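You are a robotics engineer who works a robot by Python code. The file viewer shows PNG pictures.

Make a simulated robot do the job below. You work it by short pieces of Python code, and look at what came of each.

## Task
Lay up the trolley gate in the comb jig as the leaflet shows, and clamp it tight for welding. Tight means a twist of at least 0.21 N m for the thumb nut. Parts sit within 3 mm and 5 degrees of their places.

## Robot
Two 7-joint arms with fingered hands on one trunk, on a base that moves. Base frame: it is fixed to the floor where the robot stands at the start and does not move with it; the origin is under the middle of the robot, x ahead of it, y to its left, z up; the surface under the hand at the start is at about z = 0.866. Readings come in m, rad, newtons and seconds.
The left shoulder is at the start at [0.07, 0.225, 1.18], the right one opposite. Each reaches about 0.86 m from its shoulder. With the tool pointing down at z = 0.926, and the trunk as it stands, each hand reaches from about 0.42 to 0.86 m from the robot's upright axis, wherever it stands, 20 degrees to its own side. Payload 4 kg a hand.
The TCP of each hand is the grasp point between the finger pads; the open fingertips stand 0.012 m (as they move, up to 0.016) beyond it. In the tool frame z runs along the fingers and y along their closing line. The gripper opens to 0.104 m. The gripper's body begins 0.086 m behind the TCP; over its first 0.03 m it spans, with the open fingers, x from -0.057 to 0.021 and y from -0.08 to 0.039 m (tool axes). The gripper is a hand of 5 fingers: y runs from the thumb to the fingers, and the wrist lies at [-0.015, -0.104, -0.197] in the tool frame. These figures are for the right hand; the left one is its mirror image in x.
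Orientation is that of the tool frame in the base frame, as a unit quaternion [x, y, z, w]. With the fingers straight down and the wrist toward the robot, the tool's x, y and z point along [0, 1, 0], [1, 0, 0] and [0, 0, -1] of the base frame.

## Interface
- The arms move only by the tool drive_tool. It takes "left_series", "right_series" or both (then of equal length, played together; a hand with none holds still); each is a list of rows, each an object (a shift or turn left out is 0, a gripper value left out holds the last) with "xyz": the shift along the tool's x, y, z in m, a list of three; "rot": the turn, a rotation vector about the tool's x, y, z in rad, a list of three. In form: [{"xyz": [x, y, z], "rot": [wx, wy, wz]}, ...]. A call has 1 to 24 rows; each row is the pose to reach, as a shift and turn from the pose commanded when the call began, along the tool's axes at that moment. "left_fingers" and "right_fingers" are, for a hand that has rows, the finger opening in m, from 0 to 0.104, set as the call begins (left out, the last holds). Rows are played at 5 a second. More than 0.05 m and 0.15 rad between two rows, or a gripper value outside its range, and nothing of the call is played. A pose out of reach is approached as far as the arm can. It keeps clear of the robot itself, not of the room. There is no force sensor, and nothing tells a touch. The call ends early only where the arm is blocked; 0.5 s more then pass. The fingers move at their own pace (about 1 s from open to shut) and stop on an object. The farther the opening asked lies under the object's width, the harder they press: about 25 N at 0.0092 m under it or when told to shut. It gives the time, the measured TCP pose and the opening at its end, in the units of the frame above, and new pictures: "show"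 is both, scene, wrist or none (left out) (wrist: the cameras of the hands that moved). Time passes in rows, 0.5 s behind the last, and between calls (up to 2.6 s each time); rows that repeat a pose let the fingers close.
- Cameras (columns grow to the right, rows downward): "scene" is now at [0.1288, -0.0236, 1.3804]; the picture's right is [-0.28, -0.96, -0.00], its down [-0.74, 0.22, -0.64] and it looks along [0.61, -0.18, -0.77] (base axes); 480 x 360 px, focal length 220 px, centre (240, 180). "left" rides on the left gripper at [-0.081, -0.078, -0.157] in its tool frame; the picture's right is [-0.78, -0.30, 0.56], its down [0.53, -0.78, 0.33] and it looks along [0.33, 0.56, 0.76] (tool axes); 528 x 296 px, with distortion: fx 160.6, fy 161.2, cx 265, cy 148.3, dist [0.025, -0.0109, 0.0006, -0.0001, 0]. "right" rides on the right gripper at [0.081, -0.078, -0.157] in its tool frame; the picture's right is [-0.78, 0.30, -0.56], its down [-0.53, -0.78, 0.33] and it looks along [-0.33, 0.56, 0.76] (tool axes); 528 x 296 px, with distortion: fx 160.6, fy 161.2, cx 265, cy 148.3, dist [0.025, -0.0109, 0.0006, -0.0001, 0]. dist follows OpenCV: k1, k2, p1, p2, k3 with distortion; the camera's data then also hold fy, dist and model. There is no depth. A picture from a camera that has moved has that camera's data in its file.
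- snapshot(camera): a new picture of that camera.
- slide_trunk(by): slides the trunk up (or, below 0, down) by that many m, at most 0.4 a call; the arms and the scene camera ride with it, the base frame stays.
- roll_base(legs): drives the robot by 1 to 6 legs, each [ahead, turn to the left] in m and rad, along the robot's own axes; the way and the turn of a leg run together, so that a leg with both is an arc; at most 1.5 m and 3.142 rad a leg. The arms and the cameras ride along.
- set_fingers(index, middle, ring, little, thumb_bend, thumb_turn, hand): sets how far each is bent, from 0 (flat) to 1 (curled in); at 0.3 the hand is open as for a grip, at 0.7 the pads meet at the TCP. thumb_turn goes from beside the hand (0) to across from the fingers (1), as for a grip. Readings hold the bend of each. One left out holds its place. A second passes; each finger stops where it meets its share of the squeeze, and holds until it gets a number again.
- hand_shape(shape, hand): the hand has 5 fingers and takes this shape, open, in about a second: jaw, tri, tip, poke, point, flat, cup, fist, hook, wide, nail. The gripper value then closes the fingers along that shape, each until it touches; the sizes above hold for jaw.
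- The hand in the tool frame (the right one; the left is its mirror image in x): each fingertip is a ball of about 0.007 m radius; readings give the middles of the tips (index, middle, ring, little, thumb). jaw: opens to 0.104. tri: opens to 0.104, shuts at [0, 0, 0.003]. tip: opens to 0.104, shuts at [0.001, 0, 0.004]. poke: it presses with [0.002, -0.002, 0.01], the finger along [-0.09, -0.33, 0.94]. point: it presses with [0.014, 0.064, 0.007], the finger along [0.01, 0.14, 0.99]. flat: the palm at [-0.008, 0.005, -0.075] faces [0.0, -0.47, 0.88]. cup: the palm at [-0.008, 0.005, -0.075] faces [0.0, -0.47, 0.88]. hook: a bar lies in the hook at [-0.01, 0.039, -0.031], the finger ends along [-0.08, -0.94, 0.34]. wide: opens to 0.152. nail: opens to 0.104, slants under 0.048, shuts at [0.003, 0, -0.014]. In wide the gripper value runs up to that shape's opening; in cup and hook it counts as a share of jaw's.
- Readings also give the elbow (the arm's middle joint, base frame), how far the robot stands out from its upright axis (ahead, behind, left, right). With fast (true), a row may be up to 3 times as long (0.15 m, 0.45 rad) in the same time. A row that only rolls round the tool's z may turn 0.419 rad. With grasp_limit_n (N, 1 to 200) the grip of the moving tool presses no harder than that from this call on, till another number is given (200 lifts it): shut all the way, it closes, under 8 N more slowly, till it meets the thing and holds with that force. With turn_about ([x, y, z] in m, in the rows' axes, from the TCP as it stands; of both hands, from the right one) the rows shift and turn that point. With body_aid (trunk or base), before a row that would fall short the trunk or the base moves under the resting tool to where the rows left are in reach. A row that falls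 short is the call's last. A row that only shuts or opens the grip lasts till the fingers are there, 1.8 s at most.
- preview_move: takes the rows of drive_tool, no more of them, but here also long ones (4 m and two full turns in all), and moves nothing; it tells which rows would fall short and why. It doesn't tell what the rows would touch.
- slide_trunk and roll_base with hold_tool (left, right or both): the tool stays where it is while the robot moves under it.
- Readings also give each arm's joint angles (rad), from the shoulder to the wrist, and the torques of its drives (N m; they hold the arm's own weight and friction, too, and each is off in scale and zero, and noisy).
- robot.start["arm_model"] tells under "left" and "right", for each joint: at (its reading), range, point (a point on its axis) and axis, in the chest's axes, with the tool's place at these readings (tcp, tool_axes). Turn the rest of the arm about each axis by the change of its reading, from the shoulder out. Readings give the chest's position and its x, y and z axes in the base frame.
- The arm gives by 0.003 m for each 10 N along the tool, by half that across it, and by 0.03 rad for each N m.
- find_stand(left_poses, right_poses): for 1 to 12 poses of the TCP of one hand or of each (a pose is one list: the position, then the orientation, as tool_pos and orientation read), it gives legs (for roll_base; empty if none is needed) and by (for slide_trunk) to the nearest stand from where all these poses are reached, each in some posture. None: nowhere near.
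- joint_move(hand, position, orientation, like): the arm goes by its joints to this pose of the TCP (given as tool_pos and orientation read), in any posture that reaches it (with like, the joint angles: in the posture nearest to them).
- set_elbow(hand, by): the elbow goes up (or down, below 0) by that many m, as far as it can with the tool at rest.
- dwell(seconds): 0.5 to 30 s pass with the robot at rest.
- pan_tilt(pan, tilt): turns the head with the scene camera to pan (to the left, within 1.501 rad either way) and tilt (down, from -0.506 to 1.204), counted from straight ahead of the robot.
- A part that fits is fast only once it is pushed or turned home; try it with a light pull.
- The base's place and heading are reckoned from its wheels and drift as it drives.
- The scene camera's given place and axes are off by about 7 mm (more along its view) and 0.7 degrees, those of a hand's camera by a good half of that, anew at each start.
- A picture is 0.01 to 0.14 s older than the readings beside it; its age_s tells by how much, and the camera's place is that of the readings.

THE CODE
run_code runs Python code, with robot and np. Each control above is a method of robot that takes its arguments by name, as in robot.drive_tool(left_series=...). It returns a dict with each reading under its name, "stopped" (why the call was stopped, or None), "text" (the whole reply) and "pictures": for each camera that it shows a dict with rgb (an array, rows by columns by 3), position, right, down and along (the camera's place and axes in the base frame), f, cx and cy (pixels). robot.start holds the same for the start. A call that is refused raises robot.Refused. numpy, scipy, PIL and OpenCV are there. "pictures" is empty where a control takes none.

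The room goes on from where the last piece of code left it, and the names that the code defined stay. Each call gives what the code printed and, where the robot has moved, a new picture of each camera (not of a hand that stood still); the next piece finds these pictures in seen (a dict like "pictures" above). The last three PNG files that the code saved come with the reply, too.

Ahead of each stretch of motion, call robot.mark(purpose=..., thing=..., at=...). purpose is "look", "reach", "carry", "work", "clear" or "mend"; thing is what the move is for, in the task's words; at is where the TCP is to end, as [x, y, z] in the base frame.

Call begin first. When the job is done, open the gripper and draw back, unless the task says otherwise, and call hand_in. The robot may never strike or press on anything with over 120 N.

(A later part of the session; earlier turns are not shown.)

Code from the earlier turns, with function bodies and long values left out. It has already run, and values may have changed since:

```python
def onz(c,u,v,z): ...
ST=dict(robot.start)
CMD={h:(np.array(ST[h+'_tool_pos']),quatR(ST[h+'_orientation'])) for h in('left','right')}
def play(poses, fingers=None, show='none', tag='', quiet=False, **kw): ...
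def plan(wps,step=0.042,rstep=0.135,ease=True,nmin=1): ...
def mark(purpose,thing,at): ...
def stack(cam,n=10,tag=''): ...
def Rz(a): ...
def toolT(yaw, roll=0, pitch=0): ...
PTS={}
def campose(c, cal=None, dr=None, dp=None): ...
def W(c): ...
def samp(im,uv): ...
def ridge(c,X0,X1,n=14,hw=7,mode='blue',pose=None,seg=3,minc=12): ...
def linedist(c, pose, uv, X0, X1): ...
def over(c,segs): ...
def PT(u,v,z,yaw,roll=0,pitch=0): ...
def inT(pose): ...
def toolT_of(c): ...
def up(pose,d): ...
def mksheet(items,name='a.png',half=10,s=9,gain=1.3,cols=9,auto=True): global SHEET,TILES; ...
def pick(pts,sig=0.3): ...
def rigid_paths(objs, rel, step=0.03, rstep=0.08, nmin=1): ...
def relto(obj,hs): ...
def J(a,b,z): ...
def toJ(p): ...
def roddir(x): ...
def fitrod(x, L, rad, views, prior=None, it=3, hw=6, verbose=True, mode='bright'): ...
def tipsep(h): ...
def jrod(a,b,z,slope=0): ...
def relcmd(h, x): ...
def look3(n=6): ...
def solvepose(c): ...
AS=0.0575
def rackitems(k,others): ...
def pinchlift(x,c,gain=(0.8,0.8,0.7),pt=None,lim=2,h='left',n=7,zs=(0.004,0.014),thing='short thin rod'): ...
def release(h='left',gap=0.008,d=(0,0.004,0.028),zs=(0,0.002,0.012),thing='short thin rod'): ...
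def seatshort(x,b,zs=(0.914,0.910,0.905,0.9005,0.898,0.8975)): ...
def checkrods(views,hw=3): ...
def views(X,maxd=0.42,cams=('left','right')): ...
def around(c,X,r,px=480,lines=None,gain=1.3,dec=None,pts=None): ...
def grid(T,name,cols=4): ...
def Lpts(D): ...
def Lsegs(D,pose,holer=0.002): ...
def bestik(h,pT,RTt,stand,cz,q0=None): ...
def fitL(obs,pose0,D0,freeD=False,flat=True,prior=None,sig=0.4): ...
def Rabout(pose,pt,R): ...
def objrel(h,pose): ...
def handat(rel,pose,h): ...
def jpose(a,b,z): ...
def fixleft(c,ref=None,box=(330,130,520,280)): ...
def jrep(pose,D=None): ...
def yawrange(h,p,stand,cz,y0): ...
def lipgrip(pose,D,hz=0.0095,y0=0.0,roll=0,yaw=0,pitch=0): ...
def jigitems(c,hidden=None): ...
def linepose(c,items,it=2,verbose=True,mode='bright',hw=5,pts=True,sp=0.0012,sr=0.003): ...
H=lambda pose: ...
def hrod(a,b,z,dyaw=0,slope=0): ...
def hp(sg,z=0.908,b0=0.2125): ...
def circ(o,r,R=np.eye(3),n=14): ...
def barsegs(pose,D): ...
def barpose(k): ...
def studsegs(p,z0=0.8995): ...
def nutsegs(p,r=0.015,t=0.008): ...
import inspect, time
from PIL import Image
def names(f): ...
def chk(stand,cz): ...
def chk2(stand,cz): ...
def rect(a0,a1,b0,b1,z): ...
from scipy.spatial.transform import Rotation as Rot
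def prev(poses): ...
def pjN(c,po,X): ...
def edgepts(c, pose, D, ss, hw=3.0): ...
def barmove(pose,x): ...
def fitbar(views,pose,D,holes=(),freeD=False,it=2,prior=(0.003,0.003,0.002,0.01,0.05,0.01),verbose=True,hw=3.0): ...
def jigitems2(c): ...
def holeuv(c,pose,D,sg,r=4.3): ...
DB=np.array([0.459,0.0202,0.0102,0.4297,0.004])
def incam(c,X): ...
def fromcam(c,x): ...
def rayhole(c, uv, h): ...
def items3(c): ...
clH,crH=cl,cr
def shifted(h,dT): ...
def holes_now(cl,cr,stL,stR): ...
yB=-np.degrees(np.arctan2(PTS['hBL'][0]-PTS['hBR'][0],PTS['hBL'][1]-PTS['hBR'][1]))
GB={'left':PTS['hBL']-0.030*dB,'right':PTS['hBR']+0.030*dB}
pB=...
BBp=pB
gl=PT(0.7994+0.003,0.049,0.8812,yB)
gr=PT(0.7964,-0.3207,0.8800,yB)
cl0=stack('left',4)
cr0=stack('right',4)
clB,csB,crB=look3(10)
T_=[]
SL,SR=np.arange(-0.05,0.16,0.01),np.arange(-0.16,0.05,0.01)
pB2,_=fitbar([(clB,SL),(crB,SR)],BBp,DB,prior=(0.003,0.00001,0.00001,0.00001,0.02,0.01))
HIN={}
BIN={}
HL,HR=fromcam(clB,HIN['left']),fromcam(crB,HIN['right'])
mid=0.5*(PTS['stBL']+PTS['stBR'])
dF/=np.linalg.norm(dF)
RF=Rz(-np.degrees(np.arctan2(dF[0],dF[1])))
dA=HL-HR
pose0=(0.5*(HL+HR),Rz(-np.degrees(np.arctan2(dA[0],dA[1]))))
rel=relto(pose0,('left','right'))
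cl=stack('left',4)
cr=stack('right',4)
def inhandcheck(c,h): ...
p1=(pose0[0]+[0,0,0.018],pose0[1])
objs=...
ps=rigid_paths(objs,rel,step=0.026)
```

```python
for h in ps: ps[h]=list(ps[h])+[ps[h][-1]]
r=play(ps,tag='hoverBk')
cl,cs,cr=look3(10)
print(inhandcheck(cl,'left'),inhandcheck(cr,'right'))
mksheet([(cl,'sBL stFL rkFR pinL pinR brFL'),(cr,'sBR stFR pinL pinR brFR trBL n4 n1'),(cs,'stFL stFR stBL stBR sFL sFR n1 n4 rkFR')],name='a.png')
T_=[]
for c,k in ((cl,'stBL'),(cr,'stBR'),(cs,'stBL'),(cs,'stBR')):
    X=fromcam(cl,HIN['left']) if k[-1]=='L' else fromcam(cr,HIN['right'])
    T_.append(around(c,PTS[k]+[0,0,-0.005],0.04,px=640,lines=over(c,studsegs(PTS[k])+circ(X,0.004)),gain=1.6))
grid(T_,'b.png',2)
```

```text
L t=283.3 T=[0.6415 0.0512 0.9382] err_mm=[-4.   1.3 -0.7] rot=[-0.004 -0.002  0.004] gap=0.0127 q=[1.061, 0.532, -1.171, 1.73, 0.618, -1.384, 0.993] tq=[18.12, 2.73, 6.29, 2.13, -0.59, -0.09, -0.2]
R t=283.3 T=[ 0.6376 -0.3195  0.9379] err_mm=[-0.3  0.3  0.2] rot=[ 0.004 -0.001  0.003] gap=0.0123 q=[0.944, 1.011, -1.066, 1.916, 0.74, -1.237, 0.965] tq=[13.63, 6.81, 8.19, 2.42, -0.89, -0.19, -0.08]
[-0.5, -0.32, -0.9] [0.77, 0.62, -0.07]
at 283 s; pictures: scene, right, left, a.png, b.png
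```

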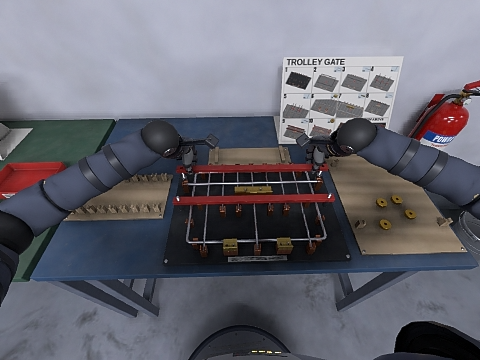

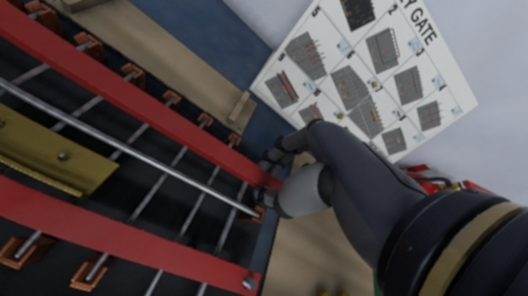

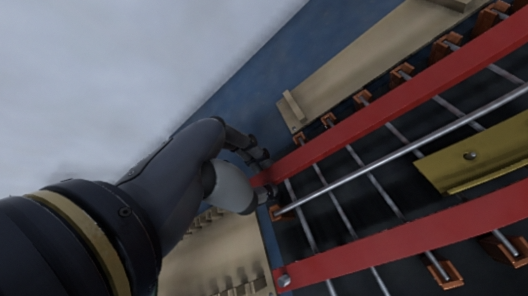

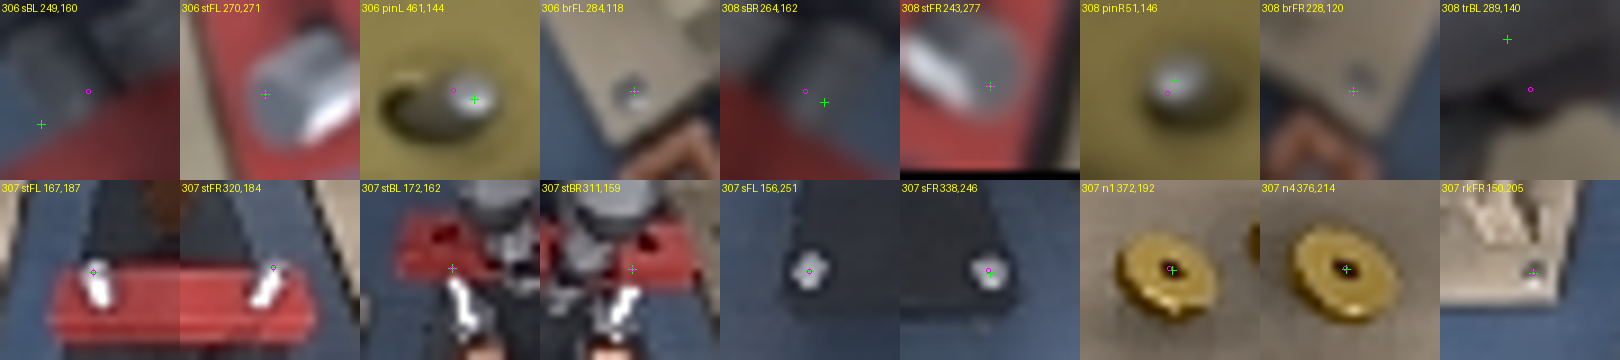

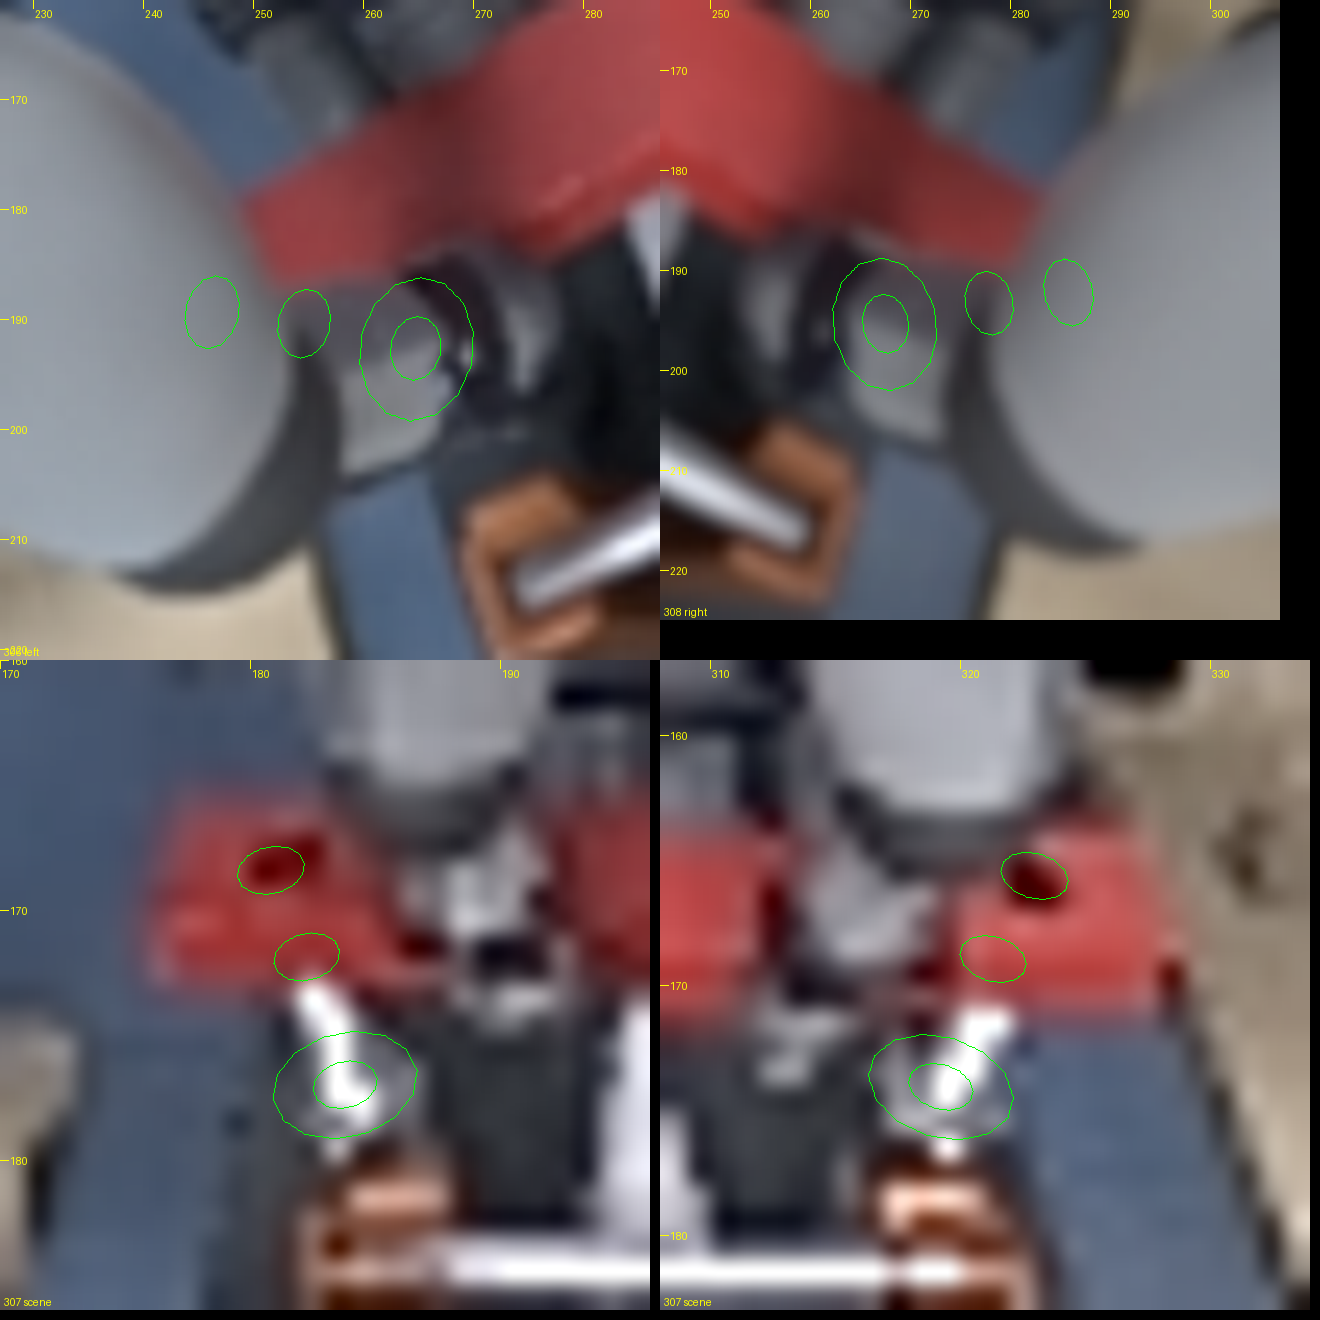

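```python
pick([(277,106),(472,93),(632,94),(987,79),(1172,83),(1355,85),(95,271),(273,269),(809,271),(990,273),(1172,270),(1346,269),(1532,272)])
solvepose(cs)
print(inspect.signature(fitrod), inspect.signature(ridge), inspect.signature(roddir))
def items4(c):
    it=[]
    for b in (-0.135,0.135): it.append((jrod(0,b,0.8962),0.29,0.002,[(-0.075,-0.02),(0.022,0.052),(0.072,0.095)],[]))
    for b in (-0.09,0.09): it.append((jrod(AS,b,0.8962),0.175,0.002,[(-0.035,0.0),(0.014,0.036)],[]))
    return it
linepose(cl,items4(cl)); linepose(cr,items4(cr))
# hinge rod offsets seen in earlier, well-fixed pictures and now
def hingeres(c,a=0.064,z=0.901):
    po=campose(c); sg=1 if c['cam']=='left' else -1
    X0,X1=J(a,sg*0.10,z),J(a,sg*0.18,z); pts=[]
    im=c['rgb'].astype(float).min(2)[...,None]
    for b in (0.062,0.068,0.105,0.112,0.119,0.15,0.157,0.164):
        uv=pjN(c,po,np.array([J(a,sg*b,z),J(a,sg*(b+0.002),z)])); t=uv[1]-uv[0]; t/=np.linalg.norm(t); n=np.array([-t[1],t[0]])
        q=np.arange(-6,6.01,0.2); P=uv[0][None,None]+q[:,None,None]*n+np.arange(-1.5,1.6,1)[None,:,None]*t
        pr=samp(im,P)[...,0].mean(1); bg=np.median(np.r_[pr[:5],pr[-5:]]); w=np.clip((pr-bg)/(0.3*(pr.max()-bg)),0,1); w[w<0.4]=0
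        u_=uv[0]+n*(w@q/w.sum()); pts.append(toJ(onz(W(c),*u_,z))[0])
    return np.round(np.array(pts)*1000,1)
for c in (clH,crH,cl,cr): print(c['id'],hingeres(c))
def barends(cl,cr):
    out=[]
    for c,h,sg,ss in ((cl,'left',1,SL),(cr,'right',-1,SR)):
        p,R=campose(c); P=(p+R@BIN[h][0],R@BIN[h][1])
        X=fromcam(c,HIN[h]); out.append(X)
    d=out[0]-out[1]; P=(0.5*(out[0]+out[1]),Rot.from_rotvec([np.arcsin(d[2]/np.linalg.norm(d)),0,0]).as_matrix()@Rz(-np.degrees(np.arctan2(d[0],d[1]))))
    res=[]
    for c,sg,ss in ((cl,1,SL),(cr,-1,SR)):
        p_,_=fitbar([(c,ss)],P,DB,prior=(0.003,0.00001,0.00001,0.00001,0.03,0.01),verbose=False)
        res.append(p_[0]+p_[1]@np.array([0,sg*DB[3]/2,0]))
    return out,res,P
out,res,P=barends(cl,cr)
for X,Y,k in zip(out,res,('stBL','stBR')): print(k,np.round((X-PTS[k])*1000,1),np.round((Y-PTS[k])*1000,1))
for sg,k,Y in ((1,'stBL',res[0]),(-1,'stBR',res[1])):
    uv,a=holeuv(cs,P,DB,sg,r=2.2); print(k,uv,np.round((onz(W(cs),*uv,Y[2])-PTS[k])*1000,1))
```

```text
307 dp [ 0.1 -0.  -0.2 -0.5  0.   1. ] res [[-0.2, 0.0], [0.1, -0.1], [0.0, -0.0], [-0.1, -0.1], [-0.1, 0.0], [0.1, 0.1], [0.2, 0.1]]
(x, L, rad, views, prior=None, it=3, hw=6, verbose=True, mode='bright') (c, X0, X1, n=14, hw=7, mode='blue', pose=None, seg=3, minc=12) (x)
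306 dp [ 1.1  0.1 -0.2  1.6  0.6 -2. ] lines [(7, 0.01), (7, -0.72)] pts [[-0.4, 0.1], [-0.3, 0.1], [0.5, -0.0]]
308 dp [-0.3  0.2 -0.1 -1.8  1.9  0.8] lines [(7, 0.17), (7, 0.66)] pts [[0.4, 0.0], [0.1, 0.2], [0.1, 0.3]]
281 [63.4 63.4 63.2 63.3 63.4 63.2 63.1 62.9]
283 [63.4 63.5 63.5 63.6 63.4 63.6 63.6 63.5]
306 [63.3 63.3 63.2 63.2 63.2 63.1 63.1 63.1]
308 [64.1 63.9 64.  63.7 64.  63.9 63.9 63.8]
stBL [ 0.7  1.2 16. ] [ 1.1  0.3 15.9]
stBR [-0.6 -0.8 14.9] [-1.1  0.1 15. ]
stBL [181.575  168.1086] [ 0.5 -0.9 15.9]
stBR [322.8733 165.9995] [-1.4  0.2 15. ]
at 283 s; pictures: none, as the robot has not moved
```

```python
tl=shifted('left',[-0.0007,0,-0.0037]); tr=shifted('right',[0.0011,0,-0.0028])
r=play({'left':[tl,tl],'right':[tr,tr]},tag='hoverBk2')
cl,cs,cr=look3(10)
mksheet([(cl,'stFL pinL brFL'),(cr,'stFR pinR brFR'),(cs,'stFL stFR stBL stBR sFL sFR n1 n4 rkFR')],name='a.png')
```

```text
L t=283.8 T=[0.6425 0.0502 0.935 ] err_mm=[-2.3  0.3 -0.2] rot=[-0.003 -0.     0.004] gap=0.013 q=[1.056, 0.532, -1.173, 1.73, 0.614, -1.379, 0.995] tq=[17.56, 3.76, 6.33, 2.42, -0.77, 0.06, -0.13]
R t=283.8 T=[ 0.6374 -0.3198  0.9359] err_mm=[-1.5  0.   1. ] rot=[ 0.004 -0.001  0.003] gap=0.0123 q=[0.941, 1.009, -1.066, 1.911, 0.737, -1.232, 0.965] tq=[12.33, 6.72, 8.21, 2.82, -0.87, -0.23, 0.06]
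at 284 s; pictures: scene, a.png
```

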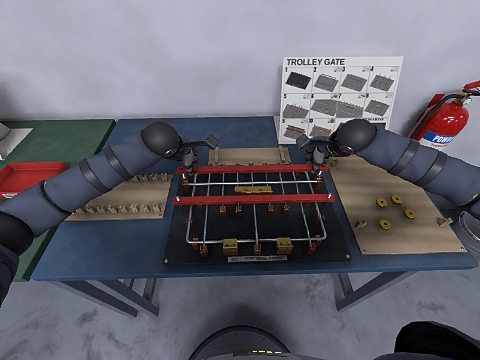

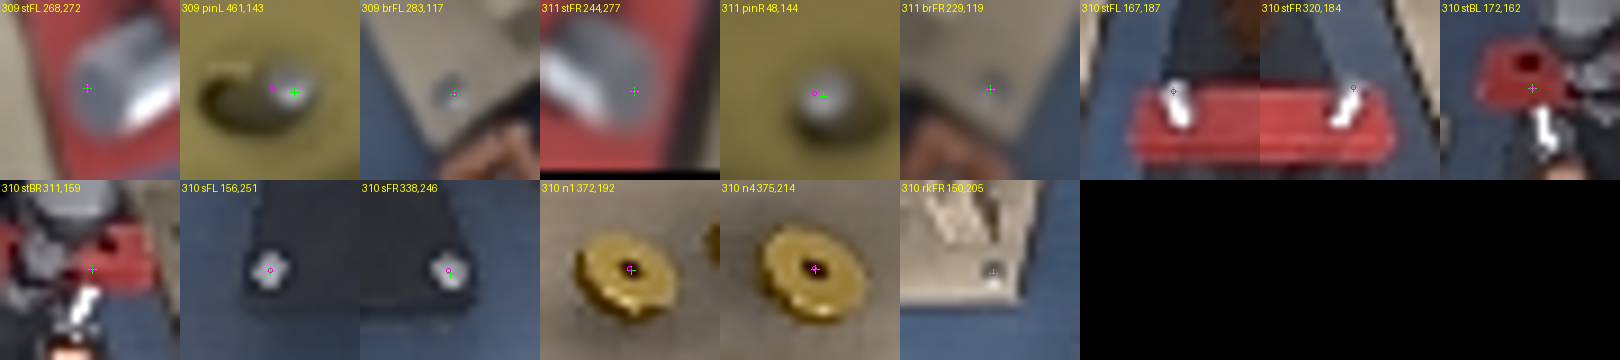

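```python
pick([(97,97),(291,85),(451,96),(626,86),(822,90),(993,86),(1175,91),(1353,89),(270,271),(450,272),(632,270),(815,269),(993,272)])
def backerr(cl,cs,cr):
    solvepose(cs); linepose(cl,items4(cl)); linepose(cr,items4(cr))
    for c in (cl,cr): print(c['id'],hingeres(c))
    out,res,P=barends(cl,cr)
    for X,Y,k in zip(out,res,('stBL','stBR')): print(k,np.round((X-PTS[k])*1000,1),np.round((Y-PTS[k])*1000,1))
    for sg,k,Y in ((1,'stBL',res[0]),(-1,'stBR',res[1])):
        uv,a=holeuv(cs,P,DB,sg,r=2.2); print(k,uv,np.round((onz(W(cs),*uv,Y[2])-PTS[k])*1000,1))
    return P
P=backerr(cl,cs,cr)
```

```text
310 dp [ 0.1  0.  -0.2 -0.3 -0.1  1. ] res [[-0.1, 0.1], [0.1, -0.1], [0.0, -0.0], [-0.1, -0.0], [-0.1, -0.0], [0.1, 0.1], [0.1, 0.1]]
309 dp [ 0.7  0.5 -0.3  1.6  0.3 -2.7] lines [(7, 0.13), (7, -0.59)] pts [[-0.2, 0.1], [-0.2, 0.1], [0.6, -0.1]]
311 dp [ 0.1  0.4  0.4 -1.3  2.5  0.8] lines [(7, 0.09), (7, 0.79)] pts [[0.9, 0.1], [0.2, 0.1], [-0.0, 0.3]]
309 [63.5 63.6 63.4 63.5 63.4 63.6 63.7 63.7]
311 [63.3 63.4 63.1 63.1 63.1 62.9 62.8 62.9]
stBL [ 0.1  0.9 13.4] [ 0.3  0.  13.3]
stBR [-0.7 -1.1 11.9] [-0.9 -0.3 11.9]
stBL [181.8121 168.9808] [-0.6 -1.  13.3]
stBR [322.7376 166.069 ] [ 1.2 -1.  11.9]
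at 284 s; pictures: none, as the robot has not moved
```

```python
cl_=[0.0,0.0003]; cr_=[0.0004,0.0003]
ps={'left':[shifted('left',cl_+[z]) for z in [-0.0015,-0.003,-0.006,-0.0095]],'right':[shifted('right',cr_+[z]) for z in [-0.0005,-0.002,-0.005,-0.0085]]}
r=play(ps,tag='enterBk')
cl,cs,cr=look3(10)
print(inhandcheck(cl,'left'),inhandcheck(cr,'right'))
T_=[]
for c,k in ((cl,'stBL'),(cr,'stBR'),(cs,'stBL'),(cs,'stBR')):
    X=fromcam(cl,HIN['left']) if k[-1]=='L' else fromcam(cr,HIN['right'])
    print(np.round((X-PTS[k])*1000,1))
    T_.append(around(c,PTS[k]+[0,0,-0.005],0.04,px=640,lines=over(c,studsegs(PTS[k])+circ(X,0.004)),gain=1.6))
grid(T_,'b.png',2)
```

```text
L t=285.1 T=[0.6419 0.0497 0.926 ] err_mm=[-2.9 -0.4  0.3] rot=[-0.004 -0.002  0.005] gap=0.013 q=[1.054, 0.534, -1.196, 1.717, 0.606, -1.354, 1.007] tq=[17.55, 2.8, 6.17, 2.23, -0.82, 0.08, -0.12]
R t=285.1 T=[ 0.638  -0.3193  0.9273] err_mm=[-1.3  0.3  0.9] rot=[ 0.004 -0.001  0.003] gap=0.0123 q=[0.927, 1.0, -1.073, 1.895, 0.719, -1.215, 0.967] tq=[12.55, 6.89, 8.35, 2.88, -1.01, -0.11, 0.03]
[-0.03, 0.06, -0.43] [0.34, 0.16, -0.44]
[-0.7 -0.7  3.8]
[ 0.4 -0.8  3.8]
[-0.7 -0.7  3.8]
[ 0.4 -0.8  3.8]
at 285 s; pictures: scene, right, left, b.png
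```

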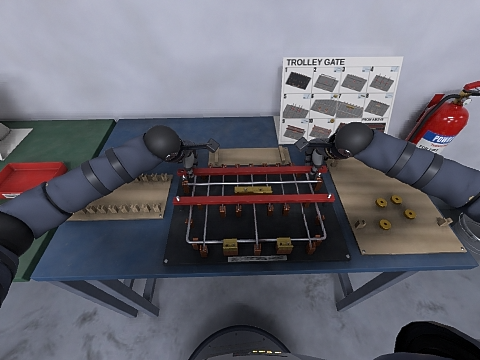

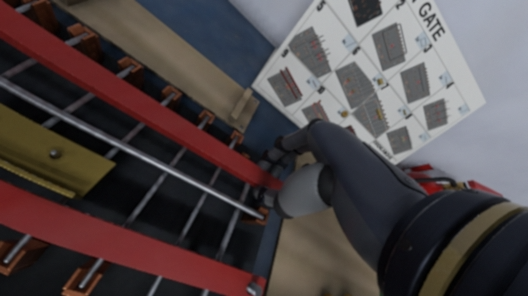

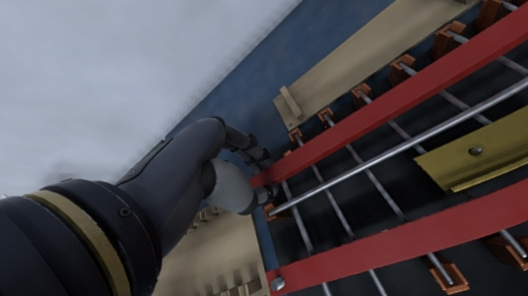

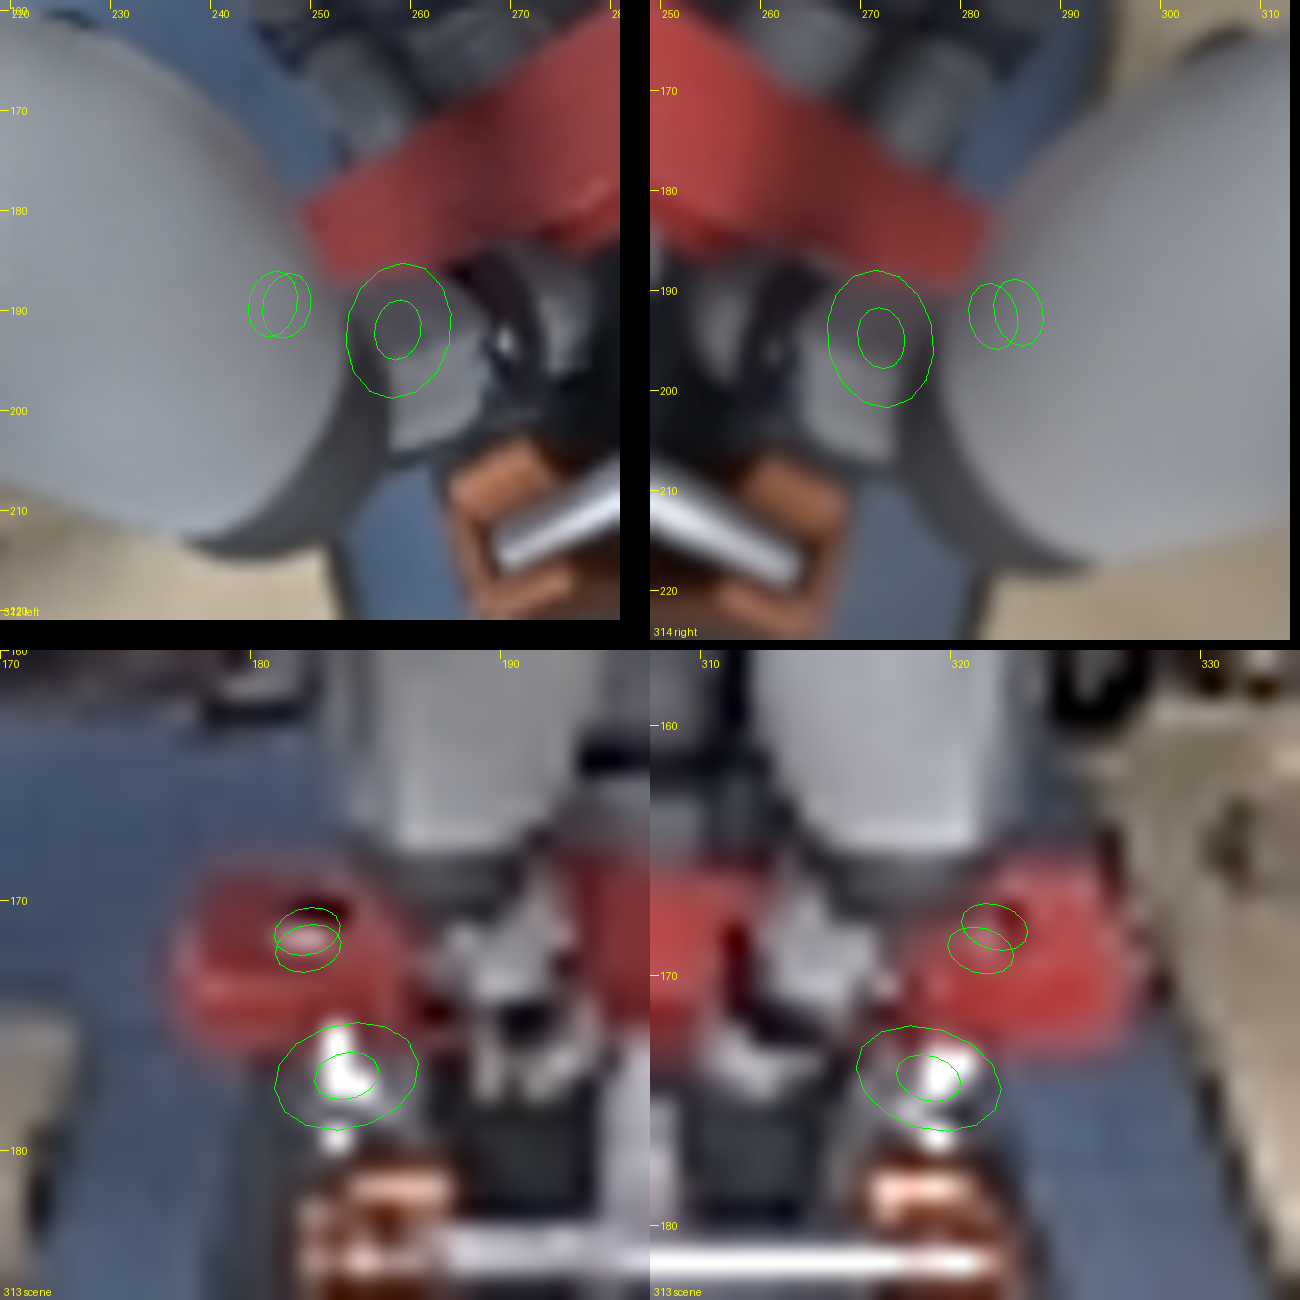

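```python
zs=[-0.005,-0.011,-0.015,-0.0172]
ps={'left':[shifted('left',[0,0,z]) for z in zs],'right':[shifted('right',[0,0,z]) for z in zs]}
r=play(ps,tag='seatBk')
cl,cs,cr=look3(8)
print(inhandcheck(cl,'left'),inhandcheck(cr,'right'))
T_=[]
for c,k in ((cl,'stBL'),(cr,'stBR'),(cs,'stBL'),(cs,'stBR')):
    X=fromcam(cl,HIN['left']) if k[-1]=='L' else fromcam(cr,HIN['right'])
    print(np.round((X-PTS[k])*1000,1),X[2])
    T_.append(around(c,PTS[k]+[0,0,-0.015],0.05,px=640,gain=1.6))
grid(T_,'b.png',2)
stand=(0.0544,-0.0854,4.2)
for pose in ((0.60,0.24,0.96,-60,-25),(0.60,0.24,0.96,-45,-20),(0.62,0.23,0.96,-50,-25)):
    b=bestik('left',np.array(pose[:3]),toolT(pose[3],pose[4]),stand,1.226); print(pose,np.round(b[1],2),round(b[2],4),round(b[4],2))
for k in ('n4','n1','n2','n3'):
    p=PTS[k].copy(); print(k,yawrange('right',p,stand,1.226,30))
```

```text
L t=286.4 T=[0.6416 0.0503 0.9096] err_mm=[-3.2  0.1  1.1] rot=[-0.001 -0.002  0.005] gap=0.0125 q=[1.028, 0.529, -1.206, 1.698, 0.578, -1.325, 1.012] tq=[17.72, 2.79, 6.2, 2.62, -0.65, 0.18, -0.15]
R t=286.4 T=[ 0.638  -0.3189  0.909 ] err_mm=[-1.4  0.6 -0.2] rot=[ 0.004 -0.001  0.005] gap=0.0124 q=[0.897, 0.993, -1.084, 1.88, 0.686, -1.182, 0.977] tq=[11.84, 7.03, 7.97, 3.08, -0.67, 0.04, -0.04]
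[-0.66, -0.46, -0.99] [0.28, 0.24, -0.54]
[ -0.8   0.5 -12.7] 0.9107165049529173
[  0.3  -0.8 -13.9] 0.9093543336342609
[ -0.8   0.5 -12.7] 0.9107165049529173
[  0.3  -0.8 -13.9] 0.9093543336342609
(0.6, 0.24, 0.96, -60, -25) [ 0.49  0.74 -0.15  1.44  1.7  -1.32 -1.07] 0.0 0.69
(0.6, 0.24, 0.96, -45, -20) [ 0.44  0.92 -0.32  1.66  1.59 -0.98 -0.71] 0.0 0.85
(0.62, 0.23, 0.96, -50, -25) [ 0.46  0.76 -0.21  1.53  1.62 -1.11 -0.89] 0.0 0.9
n4 [-90, 110]
n1 [-90, 100]
n2 [-110, 90]
n3 [-110, 90]
at 286 s; pictures: scene, right, left, b.png
```

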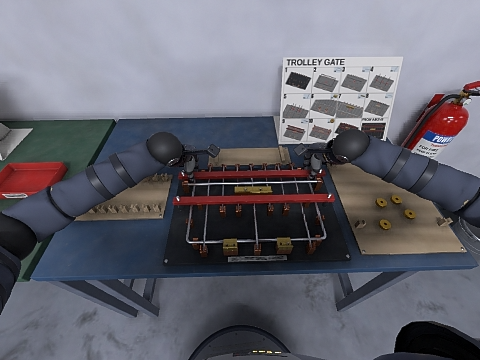

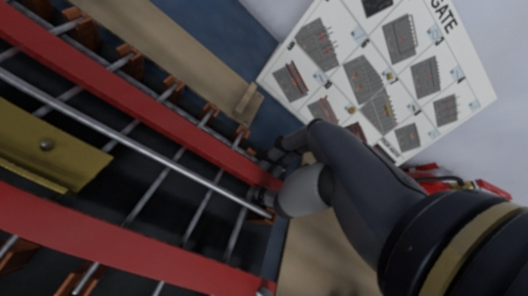

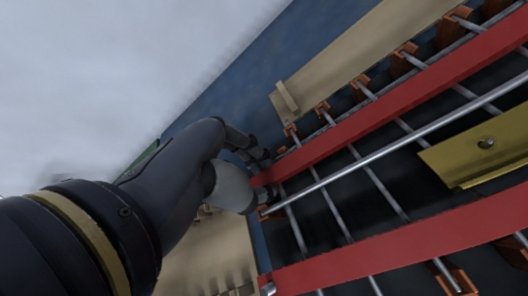

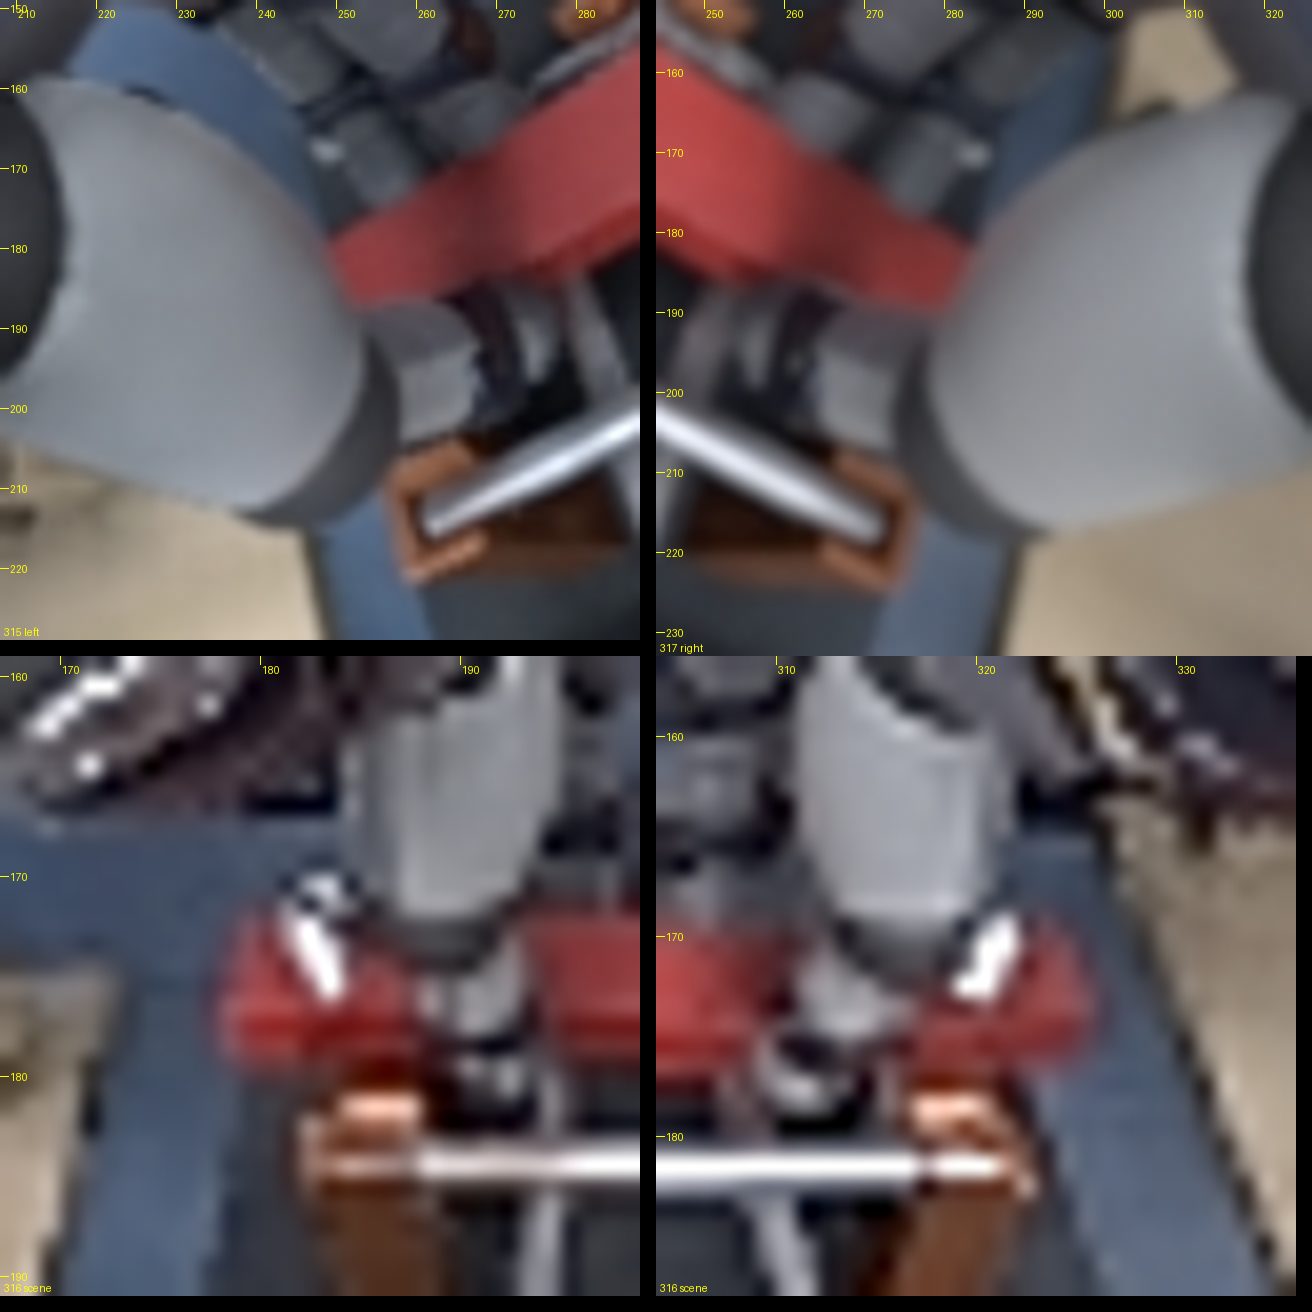

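```python
ps={h:[CMD[h],CMD[h],up(CMD[h],0.008),up(CMD[h],0.032)] for h in ('left','right')}
mark('clear','clamp bar',ps['left'][-1][0])
r=play(ps,{'left':0.024,'right':0.0225},tag='relBk')
cl,cs,cr=look3(10)
linepose(cl,items4(cl),pts=False); linepose(cr,items4(cr),pts=False)
for c in (cl,cr): print(c['id'],hingeres(c))
Image.fromarray(cl['rgb'].astype(np.uint8)).resize((1584,888),Image.LANCZOS).save('a.png')
Image.fromarray(cr['rgb'].astype(np.uint8)).resize((1584,888),Image.LANCZOS).save('b.png')
```

```text
L t=288.4 T=[0.6409 0.0495 0.9414] err_mm=[-3.9 -0.6  0.9] rot=[-0.001 -0.002  0.005] gap=0.0254 q=[1.07, 0.534, -1.173, 1.735, 0.623, -1.389, 0.997] tq=[16.91, 1.16, 5.74, 2.77, -0.17, 0.52, -0.09]
R t=288.4 T=[ 0.6391 -0.3195  0.9431] err_mm=[-0.2  0.1  1.9] rot=[ 0.002 -0.001  0.003] gap=0.0228 q=[0.946, 1.004, -1.051, 1.908, 0.747, -1.248, 0.951] tq=[11.9, 4.51, 7.9, 3.13, -0.51, 0.32, 0.07]
318 dp [ 0.   0.9  1.1  1.1 -0.1 -0.7] lines [(7, 0.31), (6, -0.23)] pts []
320 dp [ 0.   0.1  0.7  0.1 -0.   0.5] lines [(6, -0.22), (6, 0.21)] pts []
318 [63.  63.  62.8 62.7 62.8 62.8 62.8 62.8]
320 [63.8 63.7 63.4 63.5 63.5 63.3 63.3 63.2]
at 288 s; pictures: scene, right, left, a.png, b.png
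```

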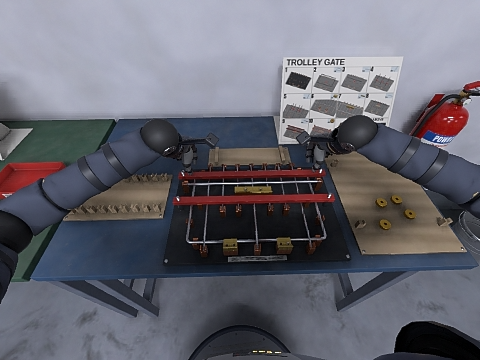

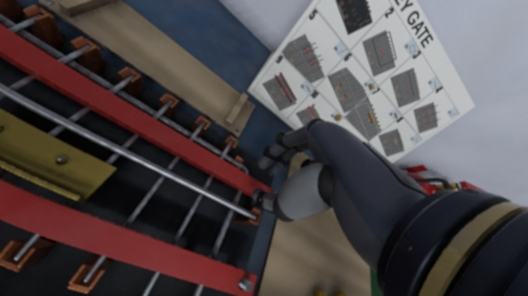

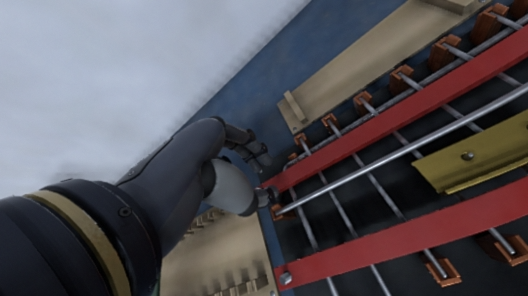

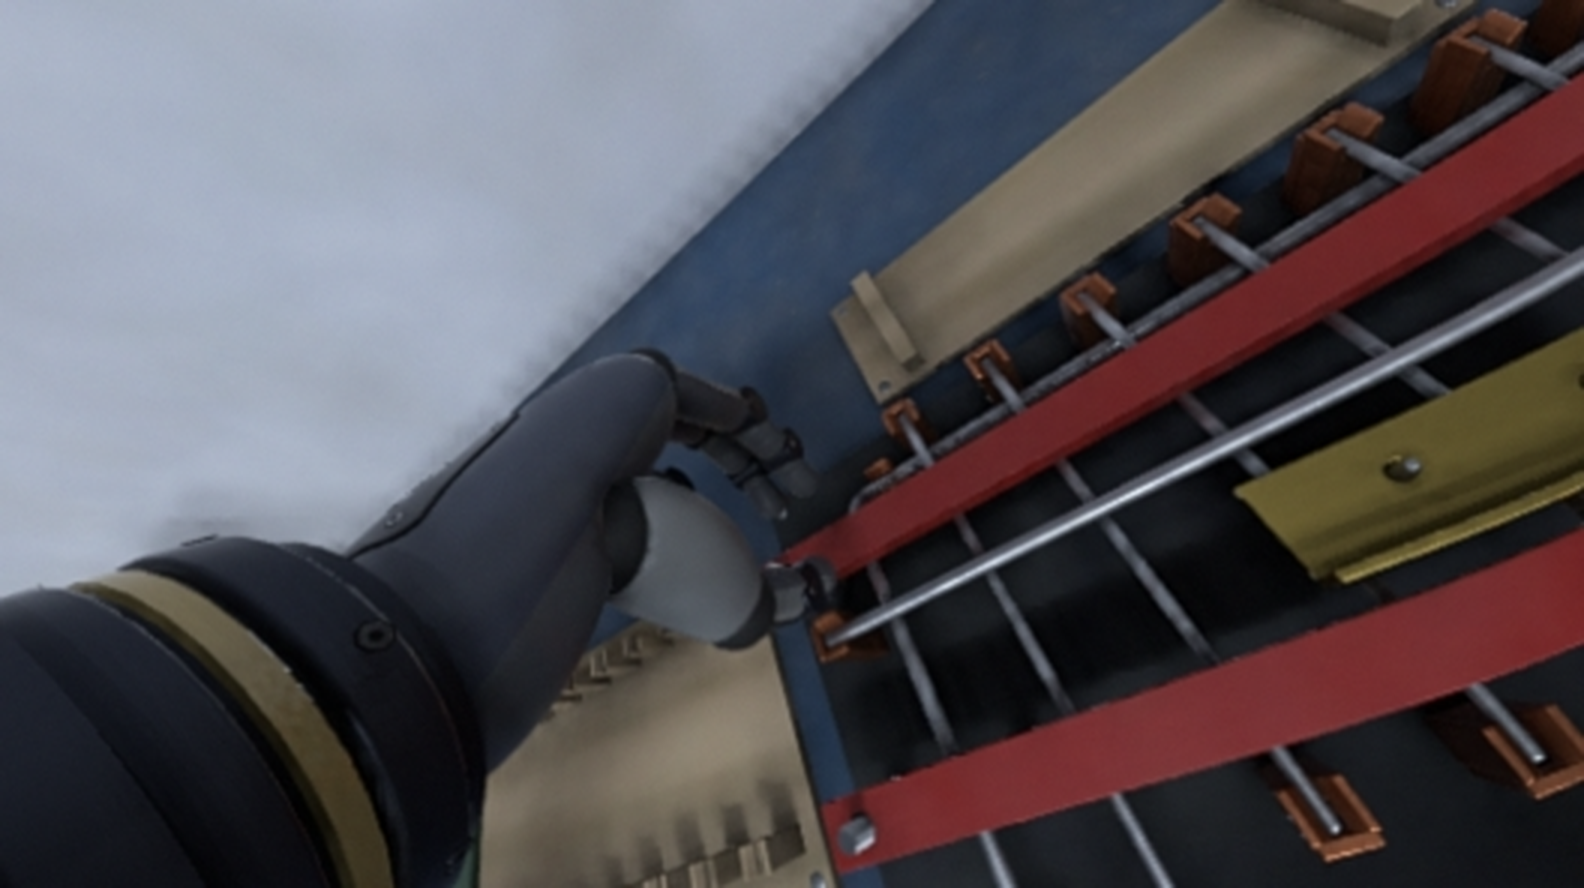

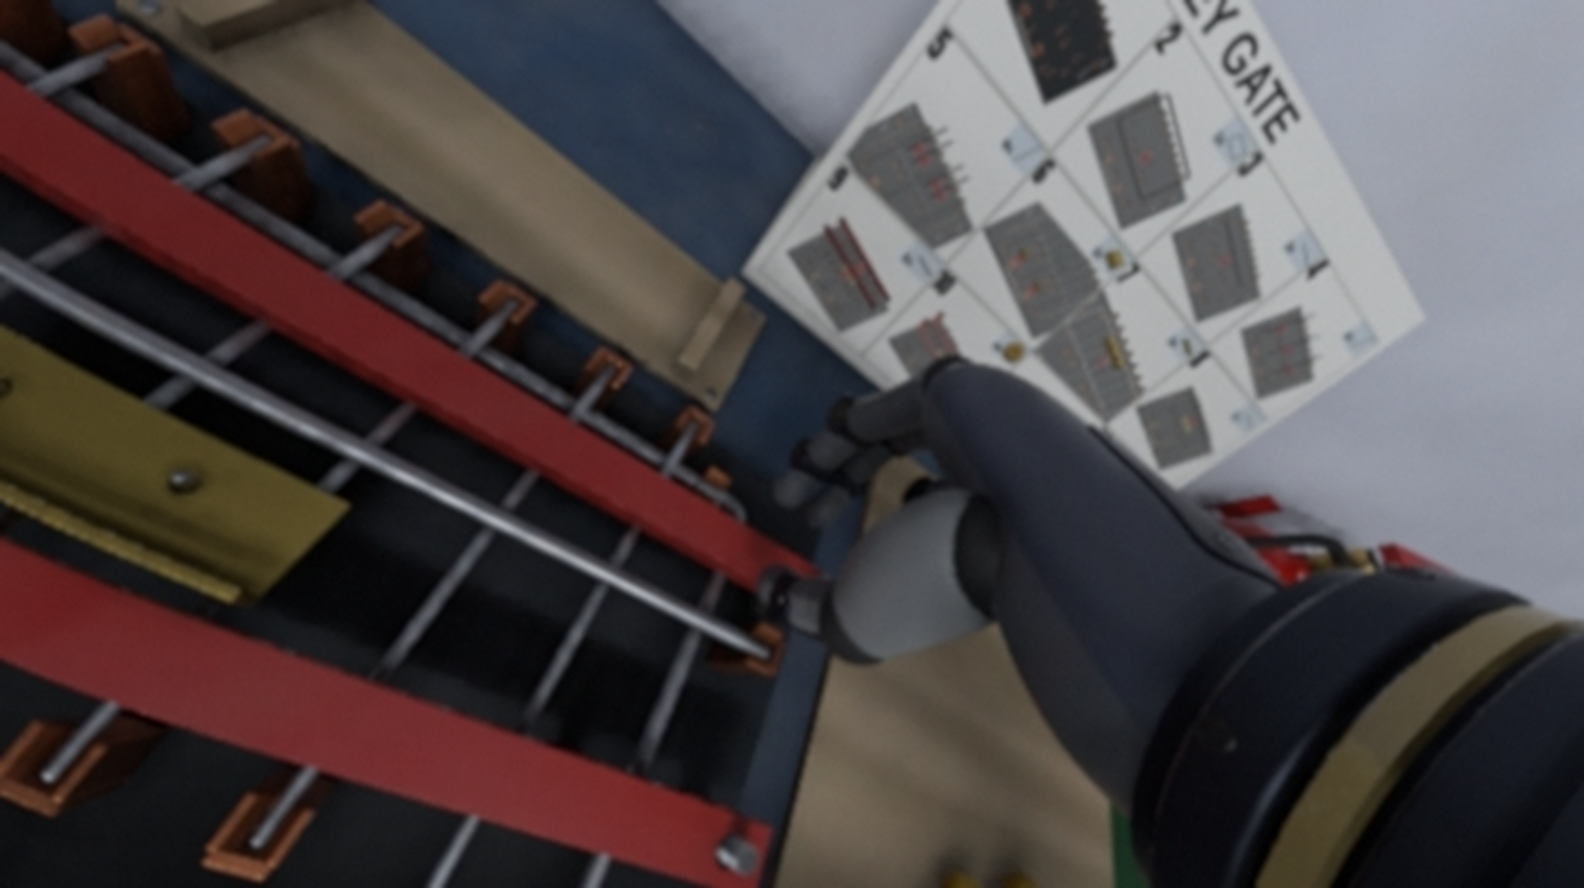

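```python
import re, ast
def ptips(h,xyz):
    r=robot.preview_move(**{h+'_series':[{'xyz':[float(x) for x in xyz]}]})
    if 'every row is in reach' not in r['text']: return None
    m=re.search(h+r' fingertips at the last pose[^\[]*(\[\[.*?\]\])',r['text']); return np.array(ast.literal_eval(m.group(1)))
def sync(h,verbose=True):
    tips=np.array(ST[h+'_fingertips']); A=[];B=[]
    rng=np.random.default_rng(0)
    for d in ([0,0,0],[0.07,0,-0.02],[-0.07,0,-0.02],[0,0.06,-0.02],[0,-0.06,-0.02],[0,0,-0.12],[0.05,0.04,-0.1],[-0.05,-0.04,-0.1]):
        d=np.array(d,float)+rng.uniform(-0.001,0.001,3); t=ptips(h,d)
        if t is None: continue
        A.append(tips.mean(0)+d); B.append(t.mean(0))
    A=np.array(A);B=np.array(B)
    R=Rot.align_vectors(B-B.mean(0),A-A.mean(0))[0].as_matrix(); p=B.mean(0)-R@A.mean(0)
    if verbose: print(h,len(A),'dp',np.round((p-CMD[h][0])*1000,1),'dr',np.round(Rot.from_matrix(R@CMD[h][1].T).as_rotvec(),4),'res',np.round(np.abs(B-A@R.T-p).max()*1000,2))
    CMD[h]=(p,R)
sync('left'); sync('right')
n=PTS['n4']
wl=[PT(0.638,0.075,0.956,-6,-3),PT(0.62,0.235,0.96,-50,-22)]
wr=[PT(0.622,-0.345,0.956,6),PT(0.51,-0.46,0.95,45),PT(n[0],n[1],0.915,60),PT(n[0],n[1],0.896,60)]
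ps=plan({'left':wl,'right':wr},step=0.036,rstep=0.125)
for a,b in zip(ps['left'],ps['right']): print(np.round(inT(a)[0],4),np.round(inT(b)[0],4))
prev(ps)
```

```text
left 8 dp [-1.8  0.   0.1] dr [-0.0018 -0.0007 -0.0005] res 0.44
right 8 dp [-0.5  0.3  0.5] dr [ 0.0001 -0.0026  0.0001] res 0.43
Traceback (most recent call last):
  File "code204", line 22, in <module>
    ps=plan({'left':wl,'right':wr},step=0.036,rstep=0.125)
  File "code6", line 79, in plan
    idx=timeparam(list(paths.values()),step,rstep,ease,nmin)
  File "code6", line 32, in timeparam
    cost=np.maximum(cost,np.maximum(d,a))
ValueError: operands could not be broadcast together with shapes (80,) (160,)
at 288 s; pictures: scene
```

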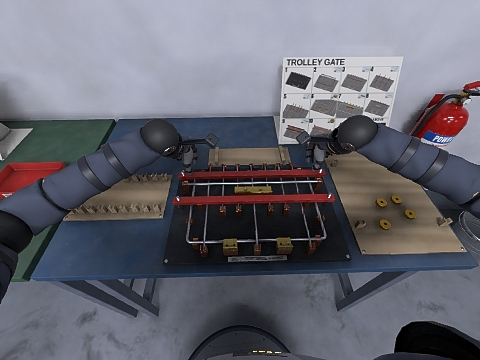

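```python
def plan2(w,**k):
    o={h:list(plan({h:w[h]},**k)[h]) for h in w}; n=max(len(v) for v in o.values())
    for h in o:
        if len(o[h])<n:
            k2=dict(k); k2['nmin']=n; o[h]=list(plan({h:w[h]},**k2)[h])
        o[h]+= [o[h][-1]]*(n-len(o[h]))
    return o
ps=plan2({'left':wl,'right':wr},step=0.036,rstep=0.125)
for a,b in zip(ps['left'],ps['right']): print(np.round(inT(a)[0],4),np.round(inT(b)[0],4))
prev(ps)
```

```text
[0.6406 0.0618 0.948 ] [ 0.63   -0.3329  0.9492]
[0.6372 0.0822 0.9562] [ 0.6126 -0.3546  0.9555]
[0.6352 0.1003 0.9566] [ 0.5941 -0.3736  0.9545]
[0.6331 0.1184 0.9571] [ 0.5756 -0.3927  0.9535]
[0.6311 0.1365 0.9575] [ 0.557  -0.4117  0.9525]
[0.6291 0.1545 0.958 ] [ 0.5385 -0.4307  0.9515]
[0.627  0.1726 0.9584] [ 0.52   -0.4497  0.9505]
[0.625  0.1907 0.9589] [ 0.502  -0.4678  0.9431]
[0.6229 0.2088 0.9593] [ 0.4846 -0.4847  0.928 ]
[0.6209 0.2269 0.9598] [ 0.4695 -0.4993  0.9106]
[0.62  0.235 0.96 ] [ 0.4695 -0.4993  0.896 ]
every row is in reach
left fingertips at the last pose, as now bent (base frame): [[0.66, 0.076, 0.963], [0.676, 0.085, 0.963], [0.669, 0.133, 1.009], [0.677, 0.142, 1.014], [0.651, 0.113, 0.95]]
right fingertips at the last pose, as now bent (base frame): [[0.361, -0.568, 0.892], [0.373, -0.58, 0.892], [0.369, -0.61, 0.952], [0.376, -0.618, 0.959], [0.342, -0.602, 0.893]]
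at 288 s; pictures: scene
```

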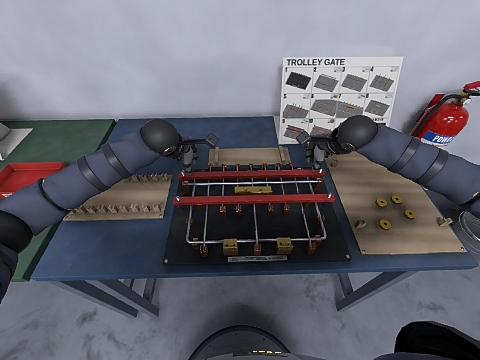

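```python
mark('reach','thumb nut',wr[-1][0])
r=play(ps,{'right':0.042,'left':0.03},tag='overN4')
cl,cs,cr=look3(10)
T_=[]
for k in ('n4','n1','n3'):
    T_.append(around(cr,PTS[k]+[0,0,-0.005],0.035,px=540,lines=over(cr,circ(PTS[k],0.015,n=24)+circ(PTS[k],0.0035)),gain=1.6))
for k in ('stFL','stBL'):
    T_.append(around(cl,PTS[k]+[0,0,-0.012],0.035,px=540,gain=1.6,lines=over(cl,circ(PTS[k],0.0038))))
T_.append(around(cr,PTS['stFR']+[0,0,-0.012],0.035,px=540,gain=1.6,lines=over(cr,circ(PTS['stFR'],0.0038))))
grid(T_,'a.png',3)
```

```text
L t=291.8 T=[0.6199 0.2363 0.9591] err_mm=[-0.1  1.3 -0.9] rot=[-0.    -0.003  0.001] gap=0.0297 q=[0.829, 1.086, -0.913, 1.525, 2.039, -0.764, -0.976] tq=[13.16, 7.41, 6.47, 2.27, 0.99, 0.66, -0.08]
R t=291.8 T=[ 0.4701 -0.4991  0.8983] err_mm=[0.6 0.1 2.3] rot=[ 0.001  0.008 -0.002] gap=0.0412 q=[0.73, 1.676, -1.22, 1.791, 2.257, -0.75, -1.285] tq=[5.42, 11.67, 7.31, 1.66, 0.54, 0.04, 0.08]
at 292 s; pictures: scene, right, left, a.png
```

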